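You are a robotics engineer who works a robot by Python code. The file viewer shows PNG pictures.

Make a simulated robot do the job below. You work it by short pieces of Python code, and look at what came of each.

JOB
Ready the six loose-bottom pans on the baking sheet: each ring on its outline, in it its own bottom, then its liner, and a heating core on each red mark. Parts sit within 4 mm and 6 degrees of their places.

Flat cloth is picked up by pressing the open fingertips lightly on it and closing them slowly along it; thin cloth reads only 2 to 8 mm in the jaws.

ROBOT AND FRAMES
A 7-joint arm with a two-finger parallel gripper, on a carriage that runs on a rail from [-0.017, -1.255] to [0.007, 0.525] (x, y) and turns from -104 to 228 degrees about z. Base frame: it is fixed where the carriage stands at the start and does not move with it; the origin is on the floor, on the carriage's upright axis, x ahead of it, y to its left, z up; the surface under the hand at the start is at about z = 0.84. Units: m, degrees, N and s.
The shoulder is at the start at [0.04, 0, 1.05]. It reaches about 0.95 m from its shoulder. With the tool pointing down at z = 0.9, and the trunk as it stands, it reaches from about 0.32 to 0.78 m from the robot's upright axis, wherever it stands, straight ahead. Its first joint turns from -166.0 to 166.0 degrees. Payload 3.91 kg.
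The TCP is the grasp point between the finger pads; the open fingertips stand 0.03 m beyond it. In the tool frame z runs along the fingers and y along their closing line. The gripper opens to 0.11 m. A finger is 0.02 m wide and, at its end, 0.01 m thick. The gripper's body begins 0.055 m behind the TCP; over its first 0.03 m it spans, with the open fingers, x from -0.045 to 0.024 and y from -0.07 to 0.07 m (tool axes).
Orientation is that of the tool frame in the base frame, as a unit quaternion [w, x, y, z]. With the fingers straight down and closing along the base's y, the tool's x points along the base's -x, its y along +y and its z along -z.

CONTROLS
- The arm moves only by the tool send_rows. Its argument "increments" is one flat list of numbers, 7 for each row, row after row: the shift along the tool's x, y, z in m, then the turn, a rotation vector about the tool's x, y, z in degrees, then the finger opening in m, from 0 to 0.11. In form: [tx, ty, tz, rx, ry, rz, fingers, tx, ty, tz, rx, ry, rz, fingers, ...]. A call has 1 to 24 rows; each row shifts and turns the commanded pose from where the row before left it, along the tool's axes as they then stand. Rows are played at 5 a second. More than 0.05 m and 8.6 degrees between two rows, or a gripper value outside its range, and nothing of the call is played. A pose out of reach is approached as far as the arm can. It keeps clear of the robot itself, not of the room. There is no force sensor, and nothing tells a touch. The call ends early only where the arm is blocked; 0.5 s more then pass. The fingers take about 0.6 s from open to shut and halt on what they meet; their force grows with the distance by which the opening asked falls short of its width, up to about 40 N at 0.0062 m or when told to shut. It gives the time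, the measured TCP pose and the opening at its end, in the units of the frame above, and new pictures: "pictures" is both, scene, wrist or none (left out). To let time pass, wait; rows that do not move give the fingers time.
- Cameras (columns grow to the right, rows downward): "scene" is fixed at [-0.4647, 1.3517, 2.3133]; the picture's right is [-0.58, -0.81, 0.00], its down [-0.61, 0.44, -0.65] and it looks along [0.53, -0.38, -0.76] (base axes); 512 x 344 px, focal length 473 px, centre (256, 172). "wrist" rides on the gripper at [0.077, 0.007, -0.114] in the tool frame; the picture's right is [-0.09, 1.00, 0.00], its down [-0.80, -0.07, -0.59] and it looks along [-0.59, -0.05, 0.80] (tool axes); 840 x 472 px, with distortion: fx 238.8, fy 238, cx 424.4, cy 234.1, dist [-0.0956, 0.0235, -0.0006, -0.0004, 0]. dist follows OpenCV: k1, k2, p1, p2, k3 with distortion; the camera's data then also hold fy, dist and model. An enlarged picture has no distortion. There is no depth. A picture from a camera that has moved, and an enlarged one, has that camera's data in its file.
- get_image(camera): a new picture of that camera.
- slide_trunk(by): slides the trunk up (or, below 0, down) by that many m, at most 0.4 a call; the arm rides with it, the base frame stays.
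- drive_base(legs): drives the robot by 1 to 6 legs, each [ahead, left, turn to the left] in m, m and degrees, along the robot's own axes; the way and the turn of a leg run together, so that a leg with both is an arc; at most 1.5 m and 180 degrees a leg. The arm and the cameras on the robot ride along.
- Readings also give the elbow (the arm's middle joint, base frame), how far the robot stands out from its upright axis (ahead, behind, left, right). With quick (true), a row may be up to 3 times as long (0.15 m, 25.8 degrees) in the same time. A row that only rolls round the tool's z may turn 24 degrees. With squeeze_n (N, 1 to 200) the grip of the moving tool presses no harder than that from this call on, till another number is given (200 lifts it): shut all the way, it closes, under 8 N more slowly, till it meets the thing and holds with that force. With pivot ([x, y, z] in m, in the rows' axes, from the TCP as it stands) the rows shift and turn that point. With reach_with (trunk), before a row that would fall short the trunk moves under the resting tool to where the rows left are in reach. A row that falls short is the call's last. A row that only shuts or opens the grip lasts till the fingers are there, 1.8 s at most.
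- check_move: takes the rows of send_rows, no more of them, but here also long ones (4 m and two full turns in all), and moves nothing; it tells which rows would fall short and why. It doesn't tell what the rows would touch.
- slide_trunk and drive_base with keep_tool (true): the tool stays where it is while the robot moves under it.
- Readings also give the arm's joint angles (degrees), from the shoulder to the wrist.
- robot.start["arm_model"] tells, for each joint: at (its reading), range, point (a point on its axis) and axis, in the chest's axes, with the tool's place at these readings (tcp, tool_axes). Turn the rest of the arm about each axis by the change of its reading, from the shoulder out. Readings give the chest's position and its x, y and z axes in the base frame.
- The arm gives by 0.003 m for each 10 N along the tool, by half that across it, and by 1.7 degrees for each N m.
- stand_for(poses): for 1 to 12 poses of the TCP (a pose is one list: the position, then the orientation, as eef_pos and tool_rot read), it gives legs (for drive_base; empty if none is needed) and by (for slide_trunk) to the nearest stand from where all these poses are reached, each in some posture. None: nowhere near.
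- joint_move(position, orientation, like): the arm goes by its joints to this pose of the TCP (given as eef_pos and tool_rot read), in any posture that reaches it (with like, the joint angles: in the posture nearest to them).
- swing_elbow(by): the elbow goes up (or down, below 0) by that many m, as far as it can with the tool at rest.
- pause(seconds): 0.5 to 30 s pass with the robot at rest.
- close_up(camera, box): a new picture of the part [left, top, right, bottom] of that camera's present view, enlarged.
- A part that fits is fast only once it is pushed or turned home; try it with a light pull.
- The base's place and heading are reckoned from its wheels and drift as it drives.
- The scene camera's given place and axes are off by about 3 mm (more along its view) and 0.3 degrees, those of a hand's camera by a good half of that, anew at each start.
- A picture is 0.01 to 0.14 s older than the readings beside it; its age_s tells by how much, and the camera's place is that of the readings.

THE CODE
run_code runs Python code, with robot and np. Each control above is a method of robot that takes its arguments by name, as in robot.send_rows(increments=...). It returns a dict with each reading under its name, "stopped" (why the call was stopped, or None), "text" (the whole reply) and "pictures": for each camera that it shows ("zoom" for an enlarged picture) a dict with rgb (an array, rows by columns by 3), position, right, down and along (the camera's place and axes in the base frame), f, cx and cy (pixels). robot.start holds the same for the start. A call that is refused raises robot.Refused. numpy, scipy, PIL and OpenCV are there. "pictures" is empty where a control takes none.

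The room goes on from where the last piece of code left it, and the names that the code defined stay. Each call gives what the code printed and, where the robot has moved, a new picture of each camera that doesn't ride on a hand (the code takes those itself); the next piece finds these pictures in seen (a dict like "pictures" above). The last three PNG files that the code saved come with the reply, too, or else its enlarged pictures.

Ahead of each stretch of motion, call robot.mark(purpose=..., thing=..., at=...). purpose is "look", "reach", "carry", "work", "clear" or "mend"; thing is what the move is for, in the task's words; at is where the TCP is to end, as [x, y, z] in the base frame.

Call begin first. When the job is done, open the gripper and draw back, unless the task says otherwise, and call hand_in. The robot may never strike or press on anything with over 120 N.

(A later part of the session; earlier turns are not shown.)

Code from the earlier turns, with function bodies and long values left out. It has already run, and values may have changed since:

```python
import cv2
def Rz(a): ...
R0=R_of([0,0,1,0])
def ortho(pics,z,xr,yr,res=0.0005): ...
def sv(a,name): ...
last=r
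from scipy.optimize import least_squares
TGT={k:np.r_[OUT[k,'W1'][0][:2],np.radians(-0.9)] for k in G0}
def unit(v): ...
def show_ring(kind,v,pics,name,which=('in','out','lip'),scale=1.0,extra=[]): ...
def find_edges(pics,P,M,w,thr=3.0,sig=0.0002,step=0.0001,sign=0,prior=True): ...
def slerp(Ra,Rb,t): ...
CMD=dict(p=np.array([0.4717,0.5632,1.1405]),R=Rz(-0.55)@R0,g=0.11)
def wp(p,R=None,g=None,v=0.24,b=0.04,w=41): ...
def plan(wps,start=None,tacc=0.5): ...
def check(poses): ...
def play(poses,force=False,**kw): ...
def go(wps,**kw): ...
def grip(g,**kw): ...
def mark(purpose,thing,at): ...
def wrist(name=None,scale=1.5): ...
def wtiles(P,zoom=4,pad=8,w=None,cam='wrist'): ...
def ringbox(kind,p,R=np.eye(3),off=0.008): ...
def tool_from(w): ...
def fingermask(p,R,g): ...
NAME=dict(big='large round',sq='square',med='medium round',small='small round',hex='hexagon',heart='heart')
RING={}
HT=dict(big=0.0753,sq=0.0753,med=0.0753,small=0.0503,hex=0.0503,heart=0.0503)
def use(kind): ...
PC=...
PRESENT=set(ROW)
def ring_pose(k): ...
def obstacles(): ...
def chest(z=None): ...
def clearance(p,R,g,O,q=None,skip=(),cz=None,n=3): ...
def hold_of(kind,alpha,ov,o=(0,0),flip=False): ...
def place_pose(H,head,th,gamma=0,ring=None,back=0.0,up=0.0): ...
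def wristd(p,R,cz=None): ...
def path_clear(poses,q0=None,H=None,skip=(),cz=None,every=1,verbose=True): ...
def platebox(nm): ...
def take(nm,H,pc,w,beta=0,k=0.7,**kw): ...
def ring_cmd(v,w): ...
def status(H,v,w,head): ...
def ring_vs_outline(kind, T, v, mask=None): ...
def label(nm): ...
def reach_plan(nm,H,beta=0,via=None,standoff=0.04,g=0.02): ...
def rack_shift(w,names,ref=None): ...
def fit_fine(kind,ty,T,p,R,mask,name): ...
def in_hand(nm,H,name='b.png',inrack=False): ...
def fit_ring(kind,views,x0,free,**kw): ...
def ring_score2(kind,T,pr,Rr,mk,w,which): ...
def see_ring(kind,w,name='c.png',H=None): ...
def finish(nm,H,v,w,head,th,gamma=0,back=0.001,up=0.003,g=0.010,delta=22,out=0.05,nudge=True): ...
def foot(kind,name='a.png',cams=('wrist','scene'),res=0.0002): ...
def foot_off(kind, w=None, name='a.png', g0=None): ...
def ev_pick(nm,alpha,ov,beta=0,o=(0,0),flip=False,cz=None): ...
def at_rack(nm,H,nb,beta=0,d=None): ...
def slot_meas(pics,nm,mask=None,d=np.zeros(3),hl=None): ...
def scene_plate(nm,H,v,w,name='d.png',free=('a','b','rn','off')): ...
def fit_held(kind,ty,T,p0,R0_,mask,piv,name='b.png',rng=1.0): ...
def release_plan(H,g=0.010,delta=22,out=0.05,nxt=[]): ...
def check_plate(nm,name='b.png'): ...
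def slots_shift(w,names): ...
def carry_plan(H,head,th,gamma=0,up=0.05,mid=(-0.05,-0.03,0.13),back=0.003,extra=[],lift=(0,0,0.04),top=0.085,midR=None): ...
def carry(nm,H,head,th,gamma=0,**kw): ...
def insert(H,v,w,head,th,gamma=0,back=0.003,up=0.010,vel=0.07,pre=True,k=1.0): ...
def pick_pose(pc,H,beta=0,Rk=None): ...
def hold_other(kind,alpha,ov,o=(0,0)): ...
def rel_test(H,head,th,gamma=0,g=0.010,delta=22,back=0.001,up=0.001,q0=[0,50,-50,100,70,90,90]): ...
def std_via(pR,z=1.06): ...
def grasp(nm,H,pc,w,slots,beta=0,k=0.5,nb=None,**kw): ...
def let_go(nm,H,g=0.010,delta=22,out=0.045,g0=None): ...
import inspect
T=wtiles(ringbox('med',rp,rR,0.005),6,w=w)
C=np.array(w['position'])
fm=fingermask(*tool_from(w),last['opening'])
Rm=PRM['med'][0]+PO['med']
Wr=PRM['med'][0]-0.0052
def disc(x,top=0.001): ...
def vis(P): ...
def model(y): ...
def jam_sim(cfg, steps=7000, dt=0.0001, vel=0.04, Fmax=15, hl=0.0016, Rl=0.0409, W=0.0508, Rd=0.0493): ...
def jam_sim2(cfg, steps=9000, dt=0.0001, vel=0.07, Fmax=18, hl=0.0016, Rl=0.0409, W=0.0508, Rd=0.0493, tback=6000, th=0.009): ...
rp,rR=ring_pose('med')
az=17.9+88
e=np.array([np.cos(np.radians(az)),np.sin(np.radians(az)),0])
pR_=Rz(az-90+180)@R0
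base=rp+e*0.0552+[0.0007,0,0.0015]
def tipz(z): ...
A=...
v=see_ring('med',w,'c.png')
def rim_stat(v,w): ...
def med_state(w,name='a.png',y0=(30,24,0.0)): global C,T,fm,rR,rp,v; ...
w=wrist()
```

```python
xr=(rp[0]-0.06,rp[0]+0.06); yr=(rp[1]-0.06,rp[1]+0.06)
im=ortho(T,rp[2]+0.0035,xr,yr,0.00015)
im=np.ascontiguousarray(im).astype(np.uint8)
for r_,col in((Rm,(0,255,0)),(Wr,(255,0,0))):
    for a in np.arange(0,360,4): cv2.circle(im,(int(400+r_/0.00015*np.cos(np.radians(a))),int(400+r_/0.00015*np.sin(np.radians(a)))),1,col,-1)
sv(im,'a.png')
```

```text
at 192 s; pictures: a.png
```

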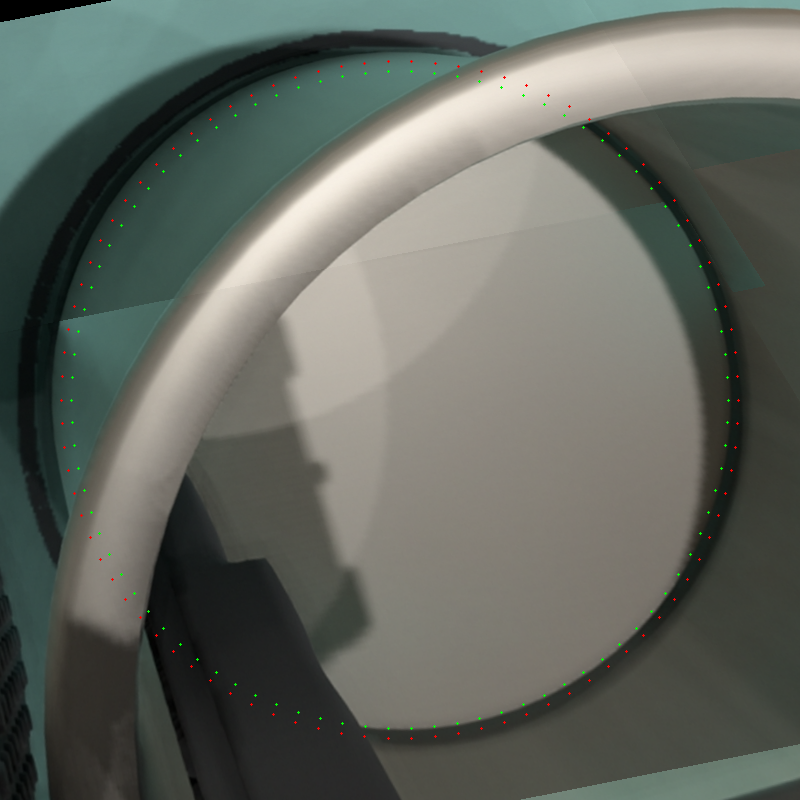

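```python
nm='medL'; H=hold_other('med',8,0.008); beta=0
pp,pR=pick_pose(PC[nm],H,beta); print(pp.round(3),wristd(pp,pR),wristd(pp+[-0.005,0,0.04],pR))
p0=CMD['p']
via=[wp(p0+[0,0,0.085],v=0.1,b=0.012),wp(p0+[0.05,0.06,0.16],slerp(CMD['R'],pR,0.2),g=0.016,b=0.05),wp([0.58,0.58,1.075],slerp(CMD['R'],pR,0.8),b=0.08)]
A,pp=reach_plan(nm,H,beta,via=via,g=0.016)
Q=path_clear(A); print(check(A))
mark('reach',label(nm),pp)
play(A)
w=wrist(); d=slots_shift(w,['hexB','hexL','sqB','sqL'])
w,f,d=at_rack(nm,H,[],d=d)
```

```text
[0.743 0.678 0.968] 0.7072295188170746 0.7051464423990224
rows 20 ik err 0.0 q end [-31.  76. -70.  47.  74.  88.  77.] q min [-51.  60. -91.  47.  65.  67.  58.] max [-16.  76. -70. 126.  84.  88.  77.] max step 12.0
   [((2.7, 0), ('fin+', 'ring med')), ((2.7, 0), ('tip+', 'ring med')), ((4.4, 0), ('fin-', 'ring med')), ((4.4, 1), ('tip-', 'ring med')), ((15.1, 0), ('tip-', 'ring heart')), ((15.1, 0), ('tip-', 'table')), ((30.7, 1), ('fin-', 'ring heart'))]
every row is in reach
t 196.8 pos [0.7433 0.6742 1.0066] err mm [ 0.7  2.  -1.2] rot err [0.03 0.08 0.01] open 0.016 q [-31.5, 75.8, -70.0, 47.0, 73.9, 87.6, 77.0] chest z 1.1427 stopped None
[('hexB', -1, [0.8, -43.9]), ('hexL', -1, [0.7, -43.9]), ('sqB', -1, [0.9, -63.9]), ('sqL', -1, [0.8, -64.0])]
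slots [ 0.83 -0.24  0.15] 0.25
edge-on [ 2.83 -0.23  0.15] [ 0.   -0.15  0.28] [(np.float64(-0.45), 4), (np.float64(-4.5), 91)] 0.052 131 with ends [ 2.85 -4.47  0.11] frame [ 1.  -2.   0.3]
at 197 s; pictures: scene, a.png, b.png
```

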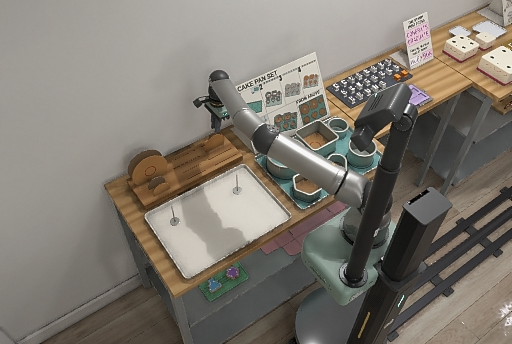

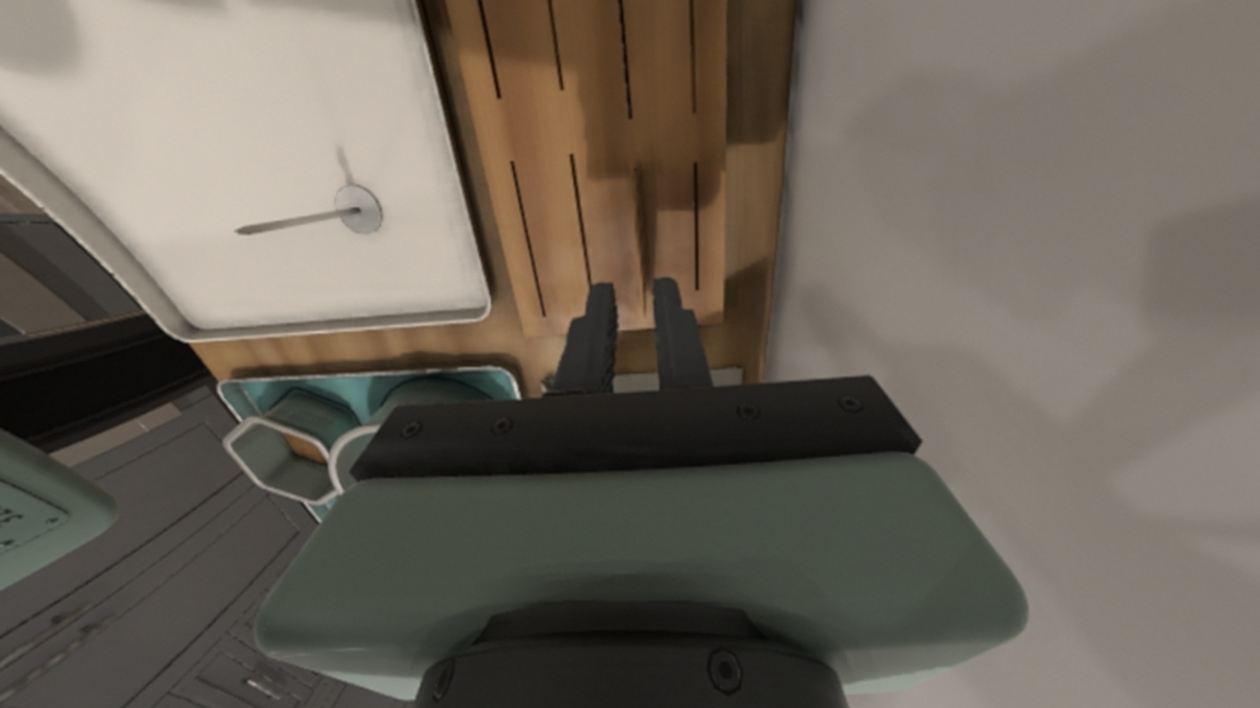

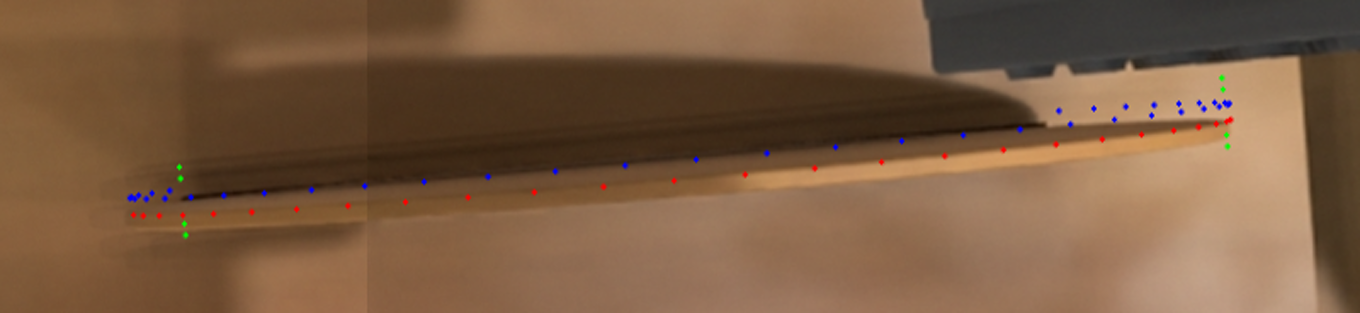

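```python
H1,w2=grasp(nm,H,PC[nm]+[0.0011,-0.0003,0.0001],w,['hexB','hexL','sqB','sqL'],beta=beta,k=0.5)
print(H1['ov'],H1['p'])
PRESENT.discard(nm)
head,th=15,44
tp,tR=place_pose(H1,head,th)
kw=dict(up=0.080,back=0.002,lift=(0,0,0.04),mid=(-0.04,-0.02,0.115),top=0.04,extra=[wp([0.56,0.52,1.10],slerp(CMD['R'],tR,0.45),b=0.08)])
C_=carry_plan(H1,head,th,0,**kw)
Q=path_clear(C_,H=H1); print(check(C_))
```

```text
[('hexB', -1, [0.8, -43.9]), ('hexL', -1, [0.7, -43.9]), ('sqB', -1, [0.9, -63.9]), ('sqL', -1, [0.8, -64.0])]
slots [ 0.81 -0.23  0.12] 0.25
t 198.1 pos [0.7427 0.6783 0.9687] err mm [-1.5  1.8  0.2] rot err [ 0.11  0.01 -0.08] open 0.016 q [-32.2, 79.4, -70.4, 47.8, 76.9, 84.9, 76.2] chest z 1.1442 stopped None
t 198.7 pos [0.7431 0.6783 0.9688] err mm [-1.1  1.8  0.3] rot err [ 0.19 -0.08 -0.09] open 0.0003 q [-32.2, 79.4, -70.4, 48.0, 76.9, 84.7, 76.1] chest z 1.1442 stopped None
[('hexB', -1, [1.3, -44.9]), ('hexL', -1, [1.2, -44.8]), ('sqB', -1, [1.4, -64.7]), ('sqL', -1, [1.1, -64.7])]
slots [ 1.21 -1.06 -0.08] 0.17
in tool [-0.7  0.3 -0.6]
0.008550803832464753 [-0.00064691  0.          0.07075906]
rows 21 ik err 0.0 q end [ 17.  50. -65. 129.  93.  88. -62.] q min [-54.  41. -87.  46.  72.  66. -62.] max [ 17.  79. -65. 134.  93.  90.  77.] max step 15.0
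   [((3.0, 0), ('plate', 'rack')), ((12.3, 20), ('plate', 'ring med')), ((50.0, 16), ('plate', 'ring sq')), ((55.7, 6), ('plate', 'card')), ((56.6, 13), ('plate', 'ring big')), ((58.5, 20), ('plate', 'ring heart')), ((62.9, 4), ('motor', 'card'))]
every row is in reach
at 199 s; pictures: scene, 1281_zoom.png, 1282_zoom.png, 1283_zoom.png
```

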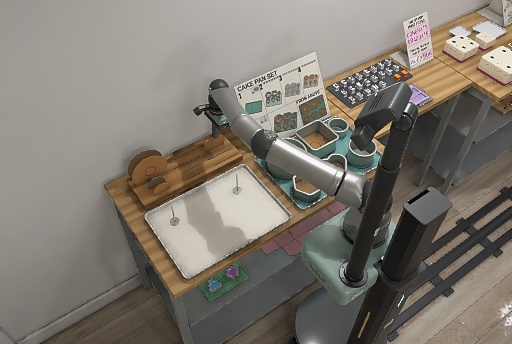

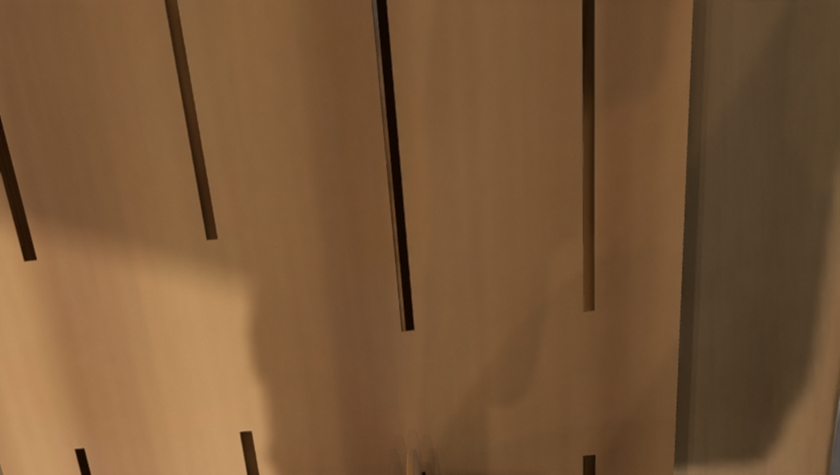

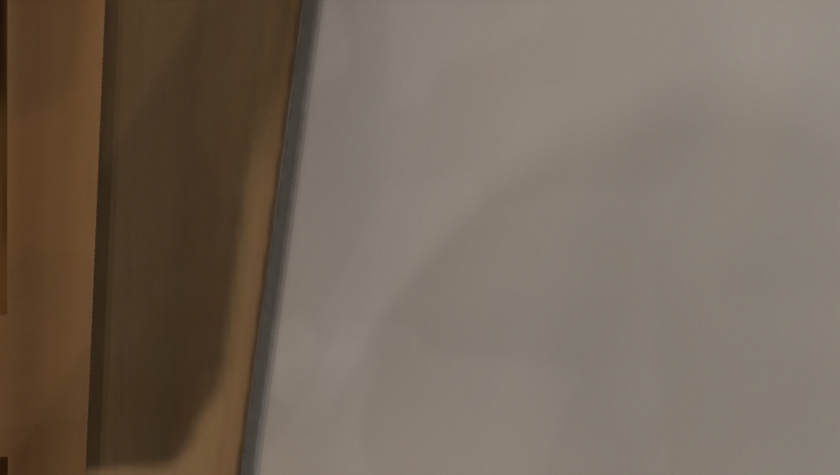

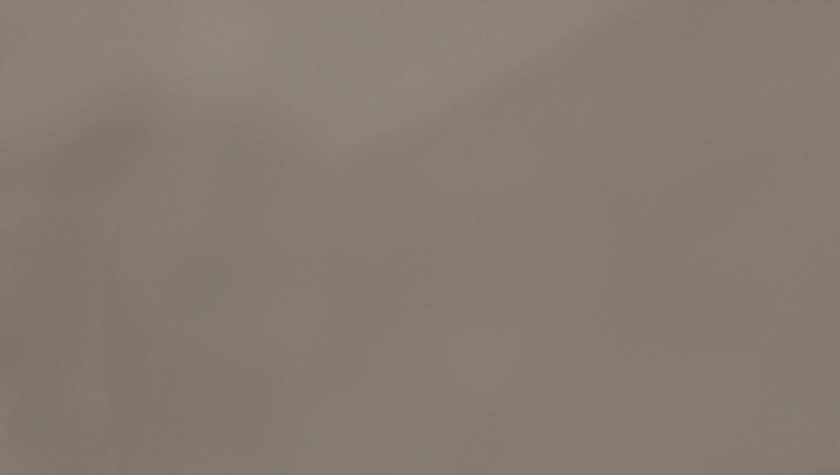

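```python
def carry(nm,H,head,th,gamma=0,scene=False,**kw):
    C_=carry_plan(H,head,th,gamma,**kw); path_clear(C_,H=H)
    mark('carry',label(nm),place_pose(H,head,th,gamma)[0]); play(C_)
    w,T,H2=in_hand(nm,H); v=see_ring(nm[:-1],w,H=H2); q=scene_plate(nm,H2,v,w,'a.png') if scene else None; return w,v,H2,q
w,v,HH,q=carry(nm,H1,head,th,0,**kw)
T=wtiles(ringbox('med',v['p'],v['R'],0.012),4,w=w); print(ring_vs_outline('med',T,v))
```

```text
rows 21 ik err 0.0 q end [ 17.  50. -65. 129.  93.  88. -62.] q min [-54.  41. -87.  46.  72.  66. -62.] max [ 17.  79. -65. 134.  93.  90.  77.] max step 15.0
   [((3.0, 0), ('plate', 'rack')), ((12.3, 20), ('plate', 'ring med')), ((50.0, 16), ('plate', 'ring sq')), ((55.7, 6), ('plate', 'card')), ((56.6, 13), ('plate', 'ring big')), ((58.5, 20), ('plate', 'ring heart')), ((62.9, 4), ('motor', 'card'))]
t 203.4 pos [0.3234 0.1972 1.0054] err mm [-0.5 -1.1 -3.7] rot err [0.36 0.08 0.  ] open 0.0003 q [16.9, 51.0, -64.8, 128.3, 93.4, 89.1, -62.1] chest z 1.1439 stopped None
in hand: tilt [ 1.28  0.   -0.26] shift [ 0.66 -1.03  0.09] [(0.7, 236), None] 0.049 133
ring [-1.5 -0.1  0.2] 0.0 0.065 267 frame [2.1 1.8 3.3] [(4511, [-1.5, -0.1, 0.2]), (4511, [-1.5, -0.1, 0.2]), (4511, [-1.5, -0.1, 0.2]), (3083, [-0.4, -1.0, -0.8])]
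(array([ 1.16088029e-03, -6.12331825e-05]), 45)
at 203 s; pictures: scene, b.png, c.png
```

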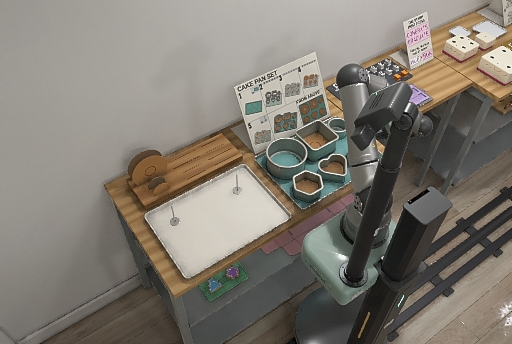

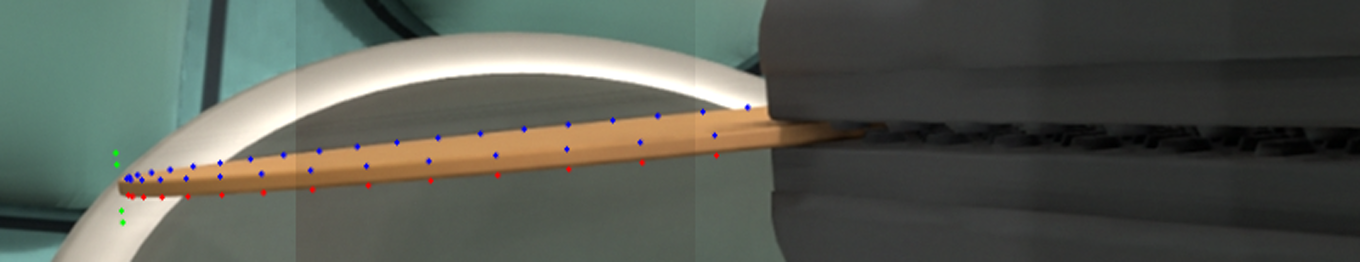

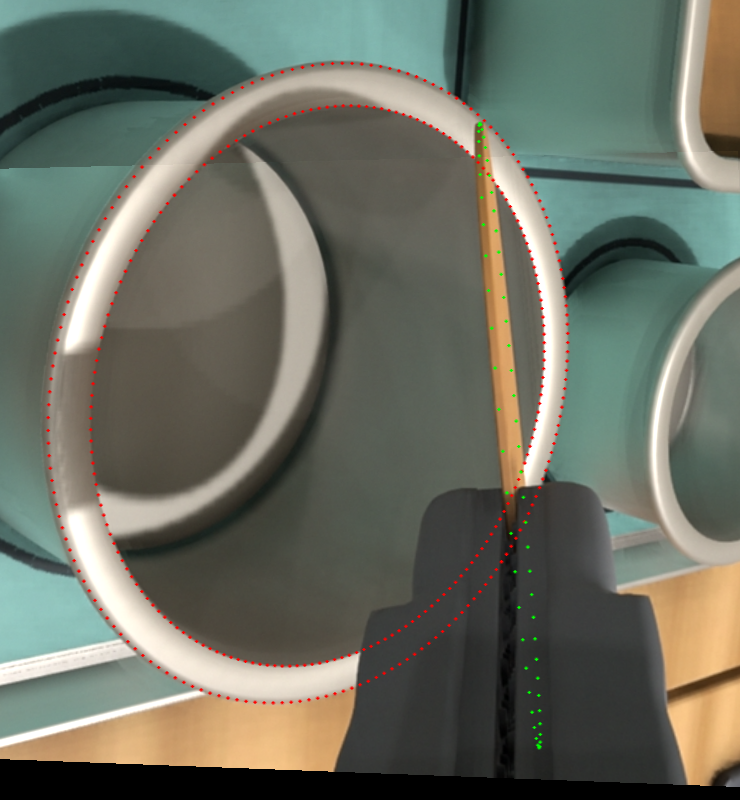

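```python
O=obstacles()
for t_ in (44,45,46):
    p,R=place_pose(HH,head,t_,0,back=0.0015,up=0.005); print(t_,'tool incl',np.degrees(np.arcsin(-R[2,2])).round(1),[(float(a),b) for a,b,c in clearance(p,R,0.004,O,n=2)])
th=next(t_ for t_ in (44,45,46,47) if clearance(*place_pose(HH,head,t_,0,back=0.0015,up=0.005),0.004,O,n=1)[0][0]>2.0); print(th)
w,v=insert(HH,v,w,head,th,0,back=0.0012,up=0.0055,vel=0.07,k=0.8)
```

```text
44 tool incl 42.7 [(1.5, 'fin-'), (2.6, 'tip-')]
45 tool incl 43.7 [(3.2, 'fin-'), (4.2, 'tip-')]
46 tool incl 44.7 [(5.0, 'fin-'), (5.9, 'tip-')]
45
move [  1.6   1.1 -71.8]
t 204.9 pos [0.3263 0.202  0.9338] err mm [ 0.8  2.6 -3.5] rot err [ 0.3  -0.04  0.25] open 0.0003 q [21.3, 59.4, -56.5, 127.7, 101.8, 89.3, -68.9] chest z 1.1437 stopped None
ring [-0.5  2.1  0.5] 0.0 0.045 244 frame [-0.3 -0.7  3.4] [(4349, [-0.5, 2.1, 0.5]), (4349, [-0.5, 2.1, 0.5]), (3532, [1.5, 1.7, -0.5]), (4349, [-0.5, 2.1, 0.5])]
ring in command frame [-0.8  1.4  3.9]
low edge: height 5.1, on lip by 1.2 | wall gap 0.0 | lateral 0.0 | finger-rim 2.7 | tilt 44.8
at 205 s; pictures: scene, c.png
```

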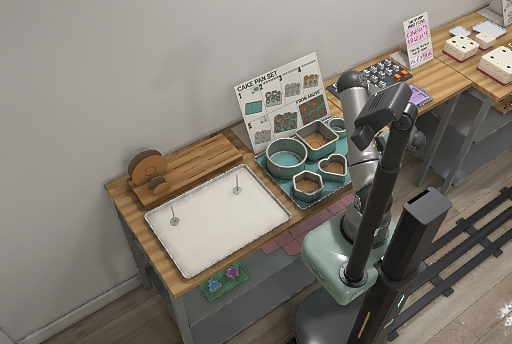

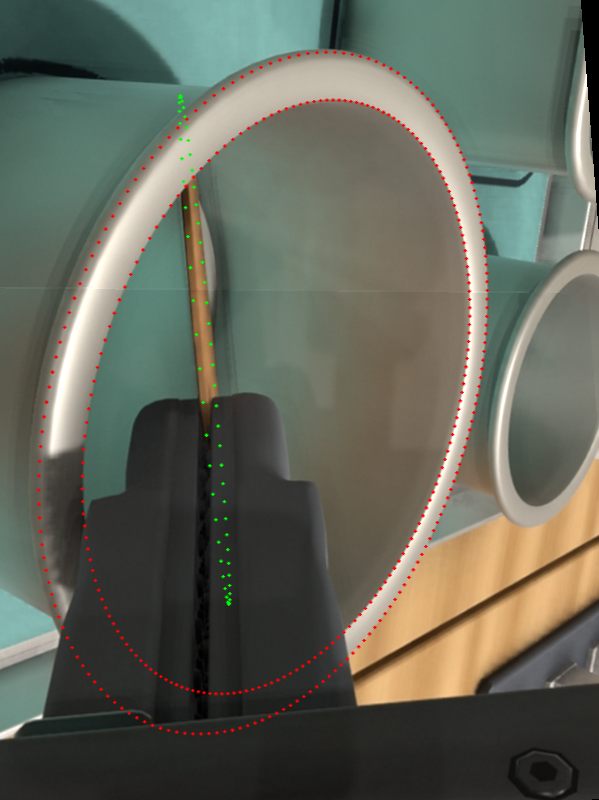

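```python
r=let_go('medL',HH,0.009,25,g0=0.004)
```

```text
rows 7 ik err 0.0 q end [  3.  56. -74. 126.  84.  74. -48.] q min [  3.  56. -74. 126.  84.  73. -68.] max [ 20.  59. -58. 128. 101.  88. -48.] max step 5.0
   [((6.1, 0), ('fin-', 'ring med')), ((6.3, 2), ('tip-', 'ring med')), ((20.2, 0), ('tip+', 'ring med')), ((21.7, 0), ('fin+', 'ring med')), ((49.5, 2), ('tip-', 'table')), ((57.5, 0), ('body', 'ring med')), ((58.1, 3), ('tip+', 'table'))]
t 207.0 pos [0.3194 0.1979 0.9795] err mm [ 1.   0.4 -3.4] rot err [0.26 0.09 0.09] open 0.0088 q [3.0, 56.4, -73.6, 126.0, 84.6, 74.7, -48.7] chest z 1.1435 stopped None
ring [1.4 2.5 0.7] 0.0 0.06 272 frame [-0.7 -0.1  3.2] [(4391, [1.4, 2.5, 0.7]), (4391, [1.4, 2.5, 0.7]), (4391, [1.4, 2.5, 0.7]), (4391, [1.4, 2.5, 0.7])]
vs outline (array([1.8, 2.3]), 36) turn 0.0
scene ring vs TGT [1.8 2.1] 0.11 85
at 207 s; pictures: scene, b.png
```

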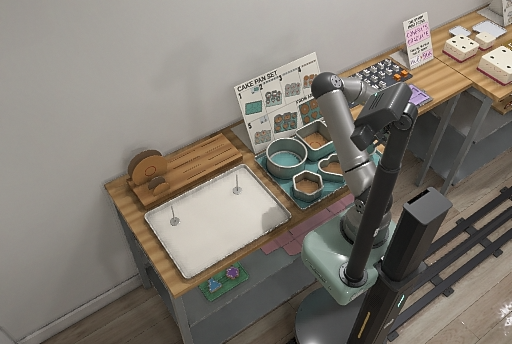

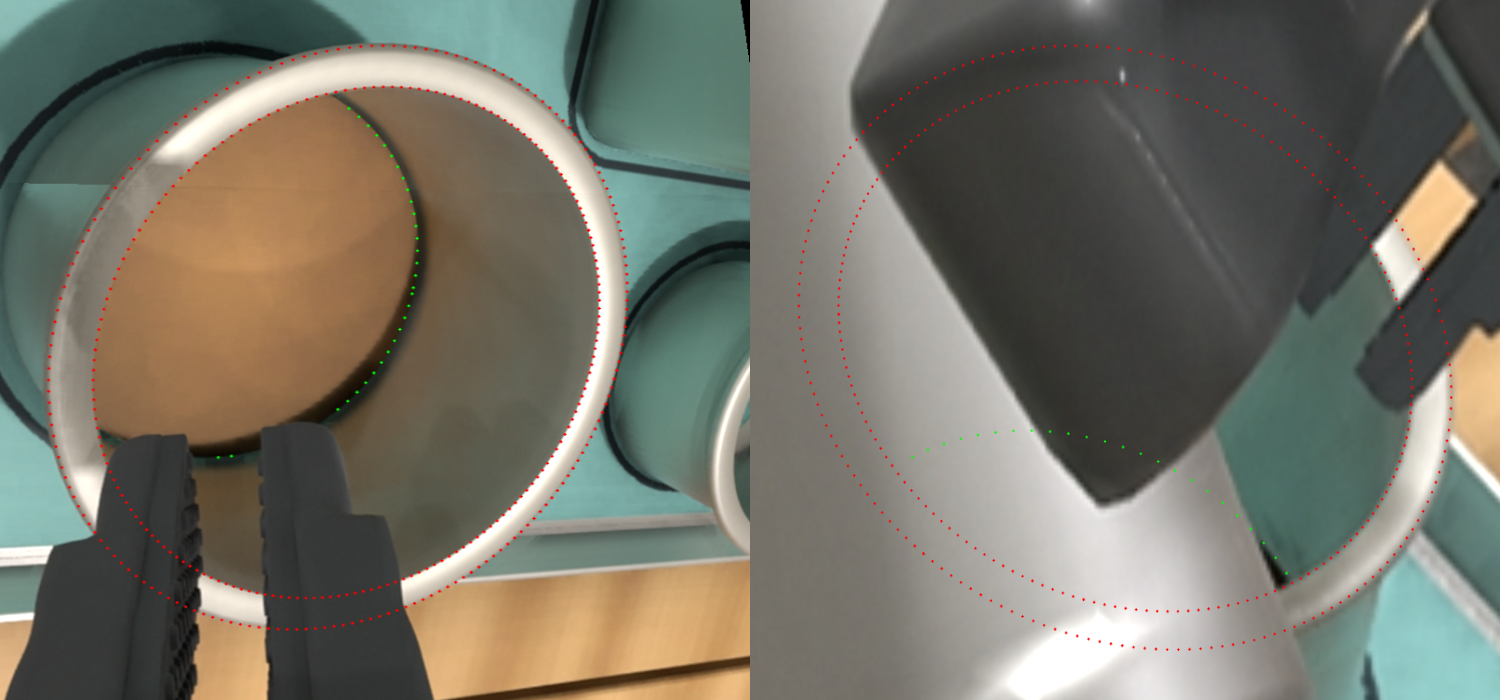

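```python
RING['med'][:2]=TGT['med'][:2]+[0.0018,0.0023]
def pinch(kind,az,camaz,rad,fo=np.zeros(3)):
    rp,rR=ring_pose(kind); e=np.array([np.cos(np.radians(az)),np.sin(np.radians(az)),0]); pR_=Rz(camaz-180)@R0; pp_=rp+e*rad+[0,0,HT[kind]+0.008]+fo
    A=plan([wp(pp_+[0,0,0.036],pR_,g=0.019,b=0.01),wp(pp_,v=0.08)]); path_clear(A); mark('mend',kind+' ring' if kind not in NAME else NAME[kind]+' ring',pp_); play(A)
    w,v,d=foot_off(kind); rim_stat(v,w); return w,v,d
print(NAME)
w,v,d=pinch('med',195,105,0.0551,np.array([0,0,0.002]))
```

```text
{'big': 'large round', 'sq': 'square', 'med': 'medium round', 'small': 'small round', 'hex': 'hexagon', 'heart': 'heart'}
rows 7 ik err 0.0 q end [ -5.  68. -74. 122.  78.  66. -37.] q min [ -6.  57. -78. 122.  75.  66. -48.] max [  2.  68. -74. 126.  84.  74. -36.] max step 5.0
   [((4.2, 5), ('tip+', 'ring med')), ((6.0, 5), ('tip-', 'ring med')), ((10.8, 6), ('fin+', 'ring med')), ((11.6, 6), ('fin-', 'ring med')), ((40.8, 6), ('tip+', 'table')), ((40.8, 6), ('tip-', 'table'))]
t 208.8 pos [0.3143 0.1972 0.9281] err mm [-1.   0.7 -0.7] rot err [ 0.18 -0.14 -0.05] open 0.0187 q [-4.4, 68.4, -73.9, 121.9, 79.0, 65.8, -37.6] chest z 1.1444 stopped None
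ring [-0.9  0.2  1.1] 0.0 0.061 225 frame [1.9 0.6 1.1] [(3699, [-0.9, 0.2, 1.2]), (3699, [-0.9, 0.2, 1.1]), (3620, [-0.6, 0.2, 0.7]), (3699, [-0.9, 0.2, 1.1])]
sheet [-0.88  0.14  0.24] 0.06 med 0.12 [('sq', 31), ('small', 3), ('heart', 19), ('med', 51)]
med vs sheet [1.6  2.44] z 0.9 vs own outline (array([0.00188966, 0.00342554]), 53)
tip r 56.1 az -164.5 z 53.1 tool z [ 0.0056  0.002  -1.    ]
at 209 s; pictures: scene, b.png
```

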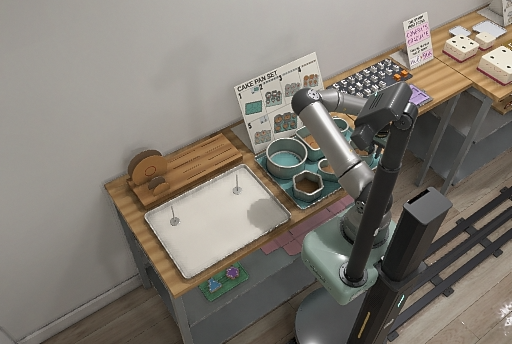

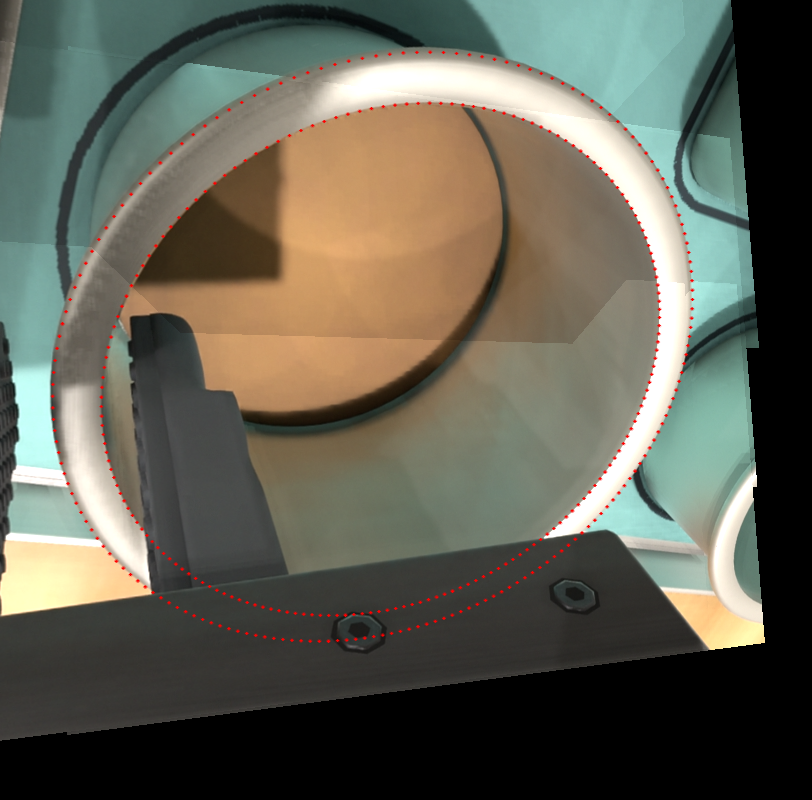

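```python
def slide(kind,gain=1.1):
    grip(0.0); w,v,d=foot_off(kind); RING[kind][:2]=v['p'][:2]
    tp=CMD['p']-np.r_[d,0]*gain; mark('mend',NAME[kind]+' ring',tp)
    play([(CMD['p']*0.5+tp*0.5,CMD['R'],0.0),(tp,CMD['R'],0.0)]); RING[kind][:2]-=d
    return foot_off(kind)
RING['med'][:2]=v['p'][:2]-[0.0012,0.0003]
w,v,d=slide('med')
```

```text
t 209.4 pos [0.3138 0.1968 0.9284] err mm [-1.5  0.3 -0.4] rot err [ 0.22 -0.46 -0.05] open 0.008 q [-4.3, 68.2, -74.0, 121.9, 78.9, 65.9, -37.7] chest z 1.1444 stopped None
ring [1.2 0.6 0.3] 0.0 0.069 194 frame [ 0.5 -0.2  0.3] [(3324, [1.2, 0.6, 0.3]), (3324, [1.2, 0.6, 0.3]), (3324, [1.2, 0.6, 0.3]), (3324, [1.2, 0.6, 0.3])]
sheet [0.35 1.2  0.25] 0.18 med 0.1 [('sq', 31), ('small', 8), ('heart', 20), ('med', 15)]
med vs sheet [0.08 1.85] z 0.0 vs own outline (array([7.68510346e-05, 1.90699824e-03]), 16)
t 210.1 pos [0.3132 0.1949 0.929 ] err mm [-2.   0.5  0.2] rot err [ 0.15 -0.55  0.27] open 0.008 q [-3.9, 68.2, -73.8, 121.7, 79.0, 65.9, -38.0] chest z 1.1444 stopped None
ring [-0.6 -1.1  1. ] 0.0 0.055 193 frame [ 1.1  0.9 -0. ] [(3432, [-0.6, -1.1, 1.0]), (3432, [-0.6, -1.1, 1.0]), (3430, [-0.6, -1.1, 1.0]), (3432, [-0.6, -1.1, 1.0])]
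sheet [-0.29 -0.71  0.79] 0.11 med 0.1 [('sq', 33), ('small', 7), ('heart', 20), ('med', 17)]
med vs sheet [0.21 0.69] z 0.2 vs own outline (array([0.00021497, 0.00065719]), 25)
at 210 s; pictures: scene, b.png
```

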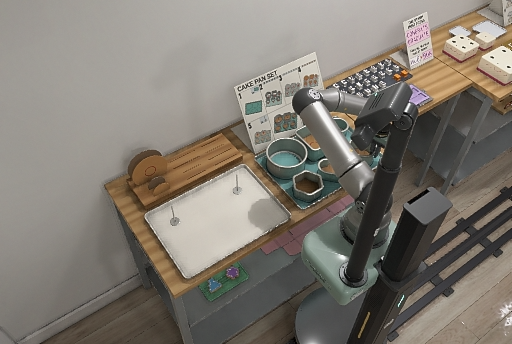

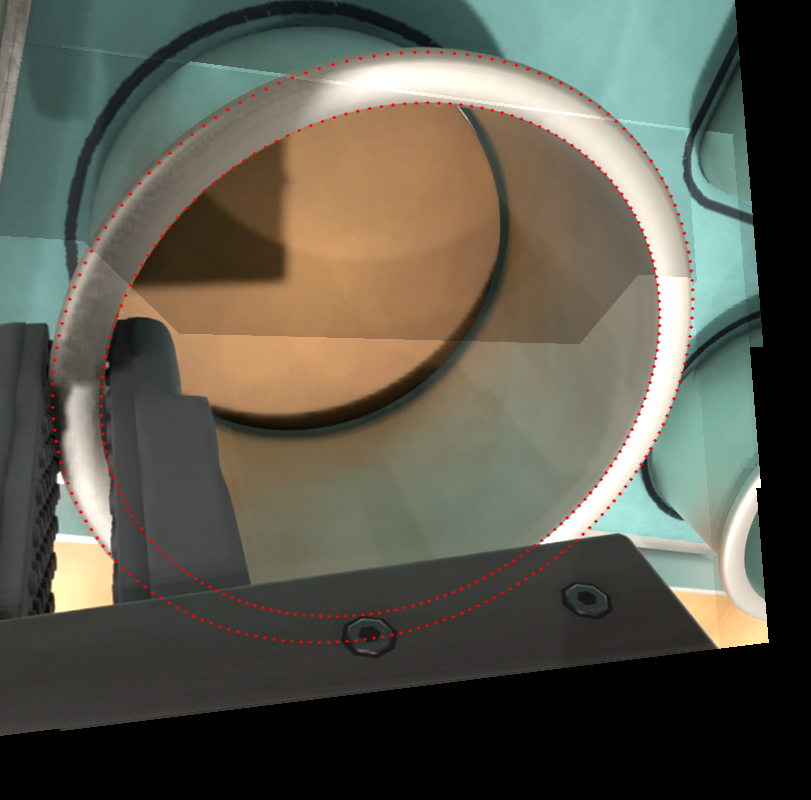

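```python
mark('clear','medium round ring',CMD['p']+[0,0,0.06])
grip(0.017)
w,v,d=foot_off('med'); RING['med'][:2]=TGT['med'][:2]+d
O=obstacles(); print(last.keys()); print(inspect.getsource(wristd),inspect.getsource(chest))
for cz in (None,1.05):
  for a in (50,55,60,65):
    for b in (6,8): ev_pick('bigB',a,0.012,b,cz=cz)
```

```text
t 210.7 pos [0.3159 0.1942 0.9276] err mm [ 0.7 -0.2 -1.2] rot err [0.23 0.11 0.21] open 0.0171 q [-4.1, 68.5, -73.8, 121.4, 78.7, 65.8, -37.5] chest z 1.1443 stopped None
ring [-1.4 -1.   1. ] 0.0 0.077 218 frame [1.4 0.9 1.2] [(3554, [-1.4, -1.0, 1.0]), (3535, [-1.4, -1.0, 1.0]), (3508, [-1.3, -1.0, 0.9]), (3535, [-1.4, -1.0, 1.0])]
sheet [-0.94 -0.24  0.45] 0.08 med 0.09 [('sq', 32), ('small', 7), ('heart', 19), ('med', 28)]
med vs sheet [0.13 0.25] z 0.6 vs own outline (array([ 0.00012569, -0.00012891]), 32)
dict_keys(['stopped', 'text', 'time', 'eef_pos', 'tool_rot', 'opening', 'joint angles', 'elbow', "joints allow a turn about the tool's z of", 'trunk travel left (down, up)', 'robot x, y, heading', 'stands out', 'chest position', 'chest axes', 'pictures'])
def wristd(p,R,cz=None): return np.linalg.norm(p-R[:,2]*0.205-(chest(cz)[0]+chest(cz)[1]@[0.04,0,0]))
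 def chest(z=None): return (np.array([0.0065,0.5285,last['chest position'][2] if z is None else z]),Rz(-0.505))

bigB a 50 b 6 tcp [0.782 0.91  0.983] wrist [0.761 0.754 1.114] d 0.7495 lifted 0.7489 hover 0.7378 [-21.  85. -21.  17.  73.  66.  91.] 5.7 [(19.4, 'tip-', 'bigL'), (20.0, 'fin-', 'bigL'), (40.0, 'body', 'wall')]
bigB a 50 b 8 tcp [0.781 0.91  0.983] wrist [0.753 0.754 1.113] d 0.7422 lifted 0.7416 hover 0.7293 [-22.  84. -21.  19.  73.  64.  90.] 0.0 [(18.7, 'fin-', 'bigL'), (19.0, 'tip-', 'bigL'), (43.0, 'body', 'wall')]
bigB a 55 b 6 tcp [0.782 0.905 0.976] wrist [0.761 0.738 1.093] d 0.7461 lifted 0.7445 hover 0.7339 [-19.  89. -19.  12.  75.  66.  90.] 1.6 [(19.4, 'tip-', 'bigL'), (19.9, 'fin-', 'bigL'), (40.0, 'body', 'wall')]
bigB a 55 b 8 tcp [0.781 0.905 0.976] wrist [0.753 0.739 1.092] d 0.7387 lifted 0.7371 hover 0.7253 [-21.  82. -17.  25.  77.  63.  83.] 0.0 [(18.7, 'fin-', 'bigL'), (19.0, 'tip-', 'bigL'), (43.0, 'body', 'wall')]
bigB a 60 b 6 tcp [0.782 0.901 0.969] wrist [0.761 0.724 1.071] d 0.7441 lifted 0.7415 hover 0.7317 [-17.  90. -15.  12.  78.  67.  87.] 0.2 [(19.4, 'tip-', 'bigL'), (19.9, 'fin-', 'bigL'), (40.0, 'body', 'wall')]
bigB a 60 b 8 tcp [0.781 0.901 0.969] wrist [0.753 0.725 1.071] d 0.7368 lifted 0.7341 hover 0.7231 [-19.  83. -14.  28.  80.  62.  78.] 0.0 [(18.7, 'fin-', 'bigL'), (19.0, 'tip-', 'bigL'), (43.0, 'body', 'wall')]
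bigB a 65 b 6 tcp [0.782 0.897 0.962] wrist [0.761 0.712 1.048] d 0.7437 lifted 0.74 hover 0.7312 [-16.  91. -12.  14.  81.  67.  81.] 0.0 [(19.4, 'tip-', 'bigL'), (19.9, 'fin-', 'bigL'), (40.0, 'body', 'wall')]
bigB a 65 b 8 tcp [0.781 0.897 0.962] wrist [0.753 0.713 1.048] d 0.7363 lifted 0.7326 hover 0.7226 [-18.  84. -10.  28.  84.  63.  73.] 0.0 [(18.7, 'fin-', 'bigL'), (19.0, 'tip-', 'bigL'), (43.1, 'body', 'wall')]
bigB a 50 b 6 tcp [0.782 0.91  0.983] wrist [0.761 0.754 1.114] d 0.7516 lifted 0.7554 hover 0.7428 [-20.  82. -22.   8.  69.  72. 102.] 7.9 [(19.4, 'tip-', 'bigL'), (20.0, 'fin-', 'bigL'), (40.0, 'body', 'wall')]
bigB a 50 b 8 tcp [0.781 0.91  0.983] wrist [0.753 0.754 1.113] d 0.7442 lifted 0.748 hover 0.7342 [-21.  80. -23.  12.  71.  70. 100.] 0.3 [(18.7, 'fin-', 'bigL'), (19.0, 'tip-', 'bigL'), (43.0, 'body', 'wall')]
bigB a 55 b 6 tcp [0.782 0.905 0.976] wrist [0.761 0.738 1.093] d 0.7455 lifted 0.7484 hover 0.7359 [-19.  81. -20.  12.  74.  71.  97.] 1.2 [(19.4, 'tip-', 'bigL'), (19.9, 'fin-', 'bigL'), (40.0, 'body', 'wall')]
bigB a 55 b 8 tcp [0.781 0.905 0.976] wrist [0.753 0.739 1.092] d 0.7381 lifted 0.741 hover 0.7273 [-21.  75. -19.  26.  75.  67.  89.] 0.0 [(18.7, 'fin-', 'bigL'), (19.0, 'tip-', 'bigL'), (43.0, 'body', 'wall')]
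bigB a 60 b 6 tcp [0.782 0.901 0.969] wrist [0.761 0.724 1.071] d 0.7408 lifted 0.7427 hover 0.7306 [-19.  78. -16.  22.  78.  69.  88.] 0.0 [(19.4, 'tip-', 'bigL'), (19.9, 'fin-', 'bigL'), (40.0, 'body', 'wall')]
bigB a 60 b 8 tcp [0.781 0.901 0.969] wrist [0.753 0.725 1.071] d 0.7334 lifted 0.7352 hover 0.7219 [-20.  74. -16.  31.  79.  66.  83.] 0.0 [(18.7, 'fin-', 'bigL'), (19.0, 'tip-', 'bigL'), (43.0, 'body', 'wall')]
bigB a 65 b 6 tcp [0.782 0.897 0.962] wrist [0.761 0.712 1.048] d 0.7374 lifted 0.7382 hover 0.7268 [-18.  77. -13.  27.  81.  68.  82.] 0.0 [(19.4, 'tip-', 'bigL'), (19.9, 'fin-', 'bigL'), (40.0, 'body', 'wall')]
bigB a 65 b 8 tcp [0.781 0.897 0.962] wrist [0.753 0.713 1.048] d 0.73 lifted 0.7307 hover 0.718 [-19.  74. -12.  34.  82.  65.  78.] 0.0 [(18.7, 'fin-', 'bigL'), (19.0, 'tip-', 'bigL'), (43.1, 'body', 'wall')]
at 211 s; pictures: scene, b.png
```

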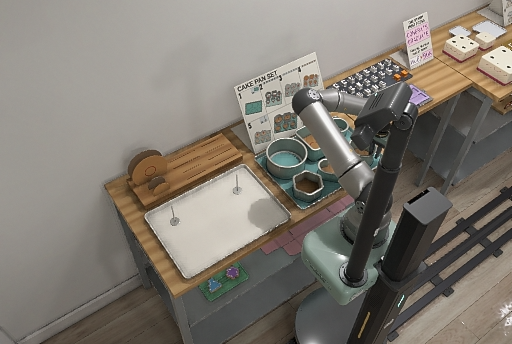

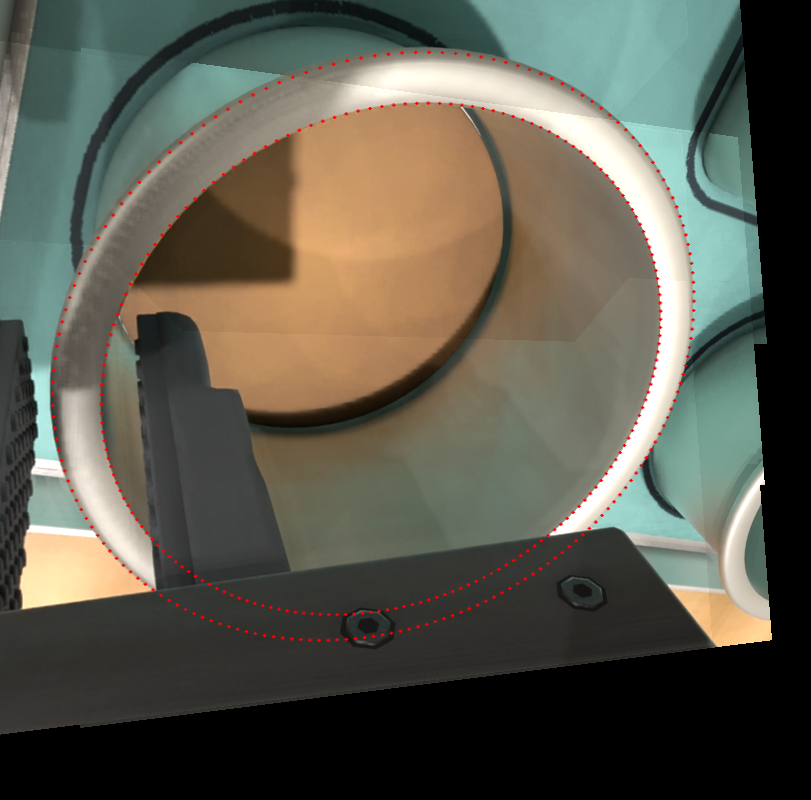

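```python
nm='bigB'
for Hf in (hold_other,hold_of):
    H=Hf('big',62,0.011)
    for head in (50,70,90):
        for th in (31,33): rel_test(H,head,th,0,g=0.005,delta=22,back=0.001,up=0.001,q0=[0,50,-50,120,70,90,-50 if Hf is hold_other else 90])
H=hold_other('big',62,0.011); beta=8
pp,pR=pick_pose(PC[nm],H,beta); print(pp.round(3),pR.round(2),wristd(pp,pR),wristd(pp+[0.003,0,0],pR))
p0=CMD['p']
via=[wp(p0+[0,0,0.05],v=0.1,b=0.012),wp(p0+[0.05,0.06,0.14],slerp(CMD['R'],pR,0.12),g=0.018,b=0.05),wp([0.56,0.60,1.08],slerp(CMD['R'],pR,0.6),b=0.08)]
A,pp=reach_plan(nm,H,beta,via=via,g=0.018)
Q=path_clear(A); print(check(A)); print(check(A+[(pp+[0.003,0,0.001],pR,0.018)]) if len(A)<24 else len(A))
```

```text
big head 50 th 31 lip 3.4 wd [np.float64(0.404), np.float64(0.393)] incl 53 [(-0.2, 'fin-', 'ring big', 0), (1.1, 'tip-', 'ring big', 0), (7.9, 'motor', 'ring sq', 0), (14.5, 'body', 'ring sq', 2)]
big head 50 th 33 lip 2.3 wd [np.float64(0.402), np.float64(0.395)] incl 55 [(4.1, 'fin-', 'ring big', 0), (6.2, 'tip-', 'ring big', 0), (13.2, 'body', 'ring sq', 0), (23.4, 'tip+', 'ring big', 3)]
big head 70 th 31 lip 3.4 wd [np.float64(0.488), np.float64(0.469)] incl 53 [(-5.8, 'body', 'ring sq', 0), (-0.2, 'fin-', 'ring big', 0), (1.2, 'tip-', 'ring big', 0), (14.6, 'fin-', 'ring sq', 4)]
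big head 70 th 33 lip 2.3 wd [np.float64(0.484), np.float64(0.468)] incl 55 [(-0.5, 'body', 'ring sq', 0), (4.2, 'fin-', 'ring big', 0), (6.2, 'tip-', 'ring big', 0), (17.0, 'fin-', 'ring sq', 3)]
big head 90 th 31 lip 3.4 wd [np.float64(0.566), np.float64(0.541)] incl 53 [(-0.2, 'fin-', 'ring big', 0), (1.1, 'tip-', 'ring big', 0), (5.0, 'fin-', 'ring sq', 0), (19.7, 'tip-', 'ring sq', 5)]
big head 90 th 33 lip 2.3 wd [np.float64(0.561), np.float64(0.537)] incl 55 [(4.2, 'fin-', 'ring big', 0), (6.2, 'tip-', 'ring big', 0), (10.7, 'fin-', 'ring sq', 0), (24.1, 'tip-', 'ring sq', 5)]
big head 50 th 31 lip 3.4 wd [np.float64(0.404), np.float64(0.393)] incl 53 [(-0.2, 'fin+', 'ring big', 0), (1.1, 'tip+', 'ring big', 0), (12.8, 'body', 'ring sq', 0), (18.8, 'tip-', 'ring big', 3)]
big head 50 th 33 lip 2.3 wd [np.float64(0.402), np.float64(0.395)] incl 55 [(4.1, 'fin+', 'ring big', 0), (6.2, 'tip+', 'ring big', 0), (14.7, 'body', 'ring sq', 0), (23.4, 'tip-', 'ring big', 3)]
big head 70 th 31 lip 3.4 wd [np.float64(0.488), np.float64(0.469)] incl 53 [(-5.8, 'body', 'ring sq', 0), (-0.2, 'fin+', 'ring big', 0), (1.2, 'tip+', 'ring big', 0), (14.6, 'fin+', 'ring sq', 4)]
big head 70 th 33 lip 2.3 wd [np.float64(0.484), np.float64(0.468)] incl 55 [(-0.5, 'body', 'ring sq', 0), (4.2, 'fin+', 'ring big', 0), (6.2, 'tip+', 'ring big', 0), (17.0, 'fin+', 'ring sq', 3)]
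big head 90 th 31 lip 3.4 wd [np.float64(0.566), np.float64(0.541)] incl 53 [(-0.2, 'fin+', 'ring big', 0), (1.1, 'tip+', 'ring big', 0), (5.0, 'fin+', 'ring sq', 0), (19.7, 'tip+', 'ring sq', 5)]
big head 90 th 33 lip 2.3 wd [np.float64(0.561), np.float64(0.537)] incl 55 [(4.2, 'fin+', 'ring big', 0), (6.2, 'tip+', 'ring big', 0), (10.7, 'fin+', 'ring sq', 0), (24.1, 'tip+', 'ring sq', 5)]
[0.781 0.898 0.967] [[-0.    0.99  0.14]
 [ 0.47 -0.12  0.87]
 [ 0.88  0.07 -0.46]] 0.73605356992118 0.7389322200011568
rows 23 ik err 0.0 q end [-28.  82. -50.  40. 117.  77.  72.] q min [-43.  57. -88.  40.  61.  66. -37.] max [ -5.  82. -50. 121. 117.  99.  72.] max step 12.0
   [((3.5, 0), ('tip-', 'ring med')), ((4.7, 0), ('tip+', 'ring med')), ((18.9, 0), ('fin-', 'ring med')), ((19.4, 0), ('fin+', 'ring med')), ((30.2, 22), ('tip+', 'bigB')), ((30.7, 22), ('tip-', 'bigB')), ((30.9, 22), ('tip-', 'bigL'))]
every row is in reach
every row is in reach
at 211 s; pictures: scene
```

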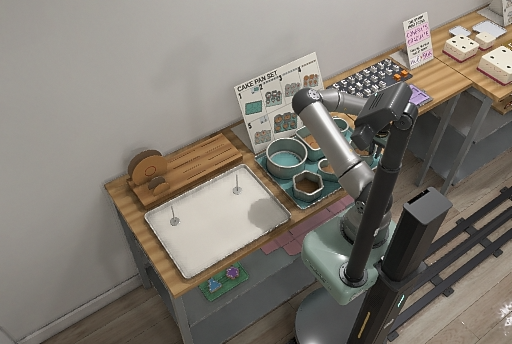

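```python
mark('reach',label(nm),pp)
play(A)
w=wrist(); d=slots_shift(w,['hexB','hexL','sqB','sqL'])
w,f,d=at_rack(nm,H,['bigL','smallB','smallL'],d=None)
```

```text
t 215.9 pos [0.7754 0.8625 0.9833] err mm [-0.2 -0.6 -2.2] rot err [ 0.33 -0.11 -0.06] open 0.0182 q [-27.0, 81.1, -44.8, 40.8, 113.5, 75.8, 70.4] chest z 1.1447 stopped None
[]
bigL [ -3.8  52.1 -30.6] 0.117 93
smallB [-1.3  1.3 -3.6] 0.026 99
smallL [ -6.4  10.5 -12.1] 0.16 87
edge-on [ -7.51  10.42 -12.11] [-0.02 -1.61  2.66] [(np.float64(-0.2), 15), (np.float64(-2.95), 3)] 0.12 51 with ends [ -7.52  10.59 -12.02] frame [ 1.1 -0.8  0.4]
at 216 s; pictures: scene, a.png, b.png
```

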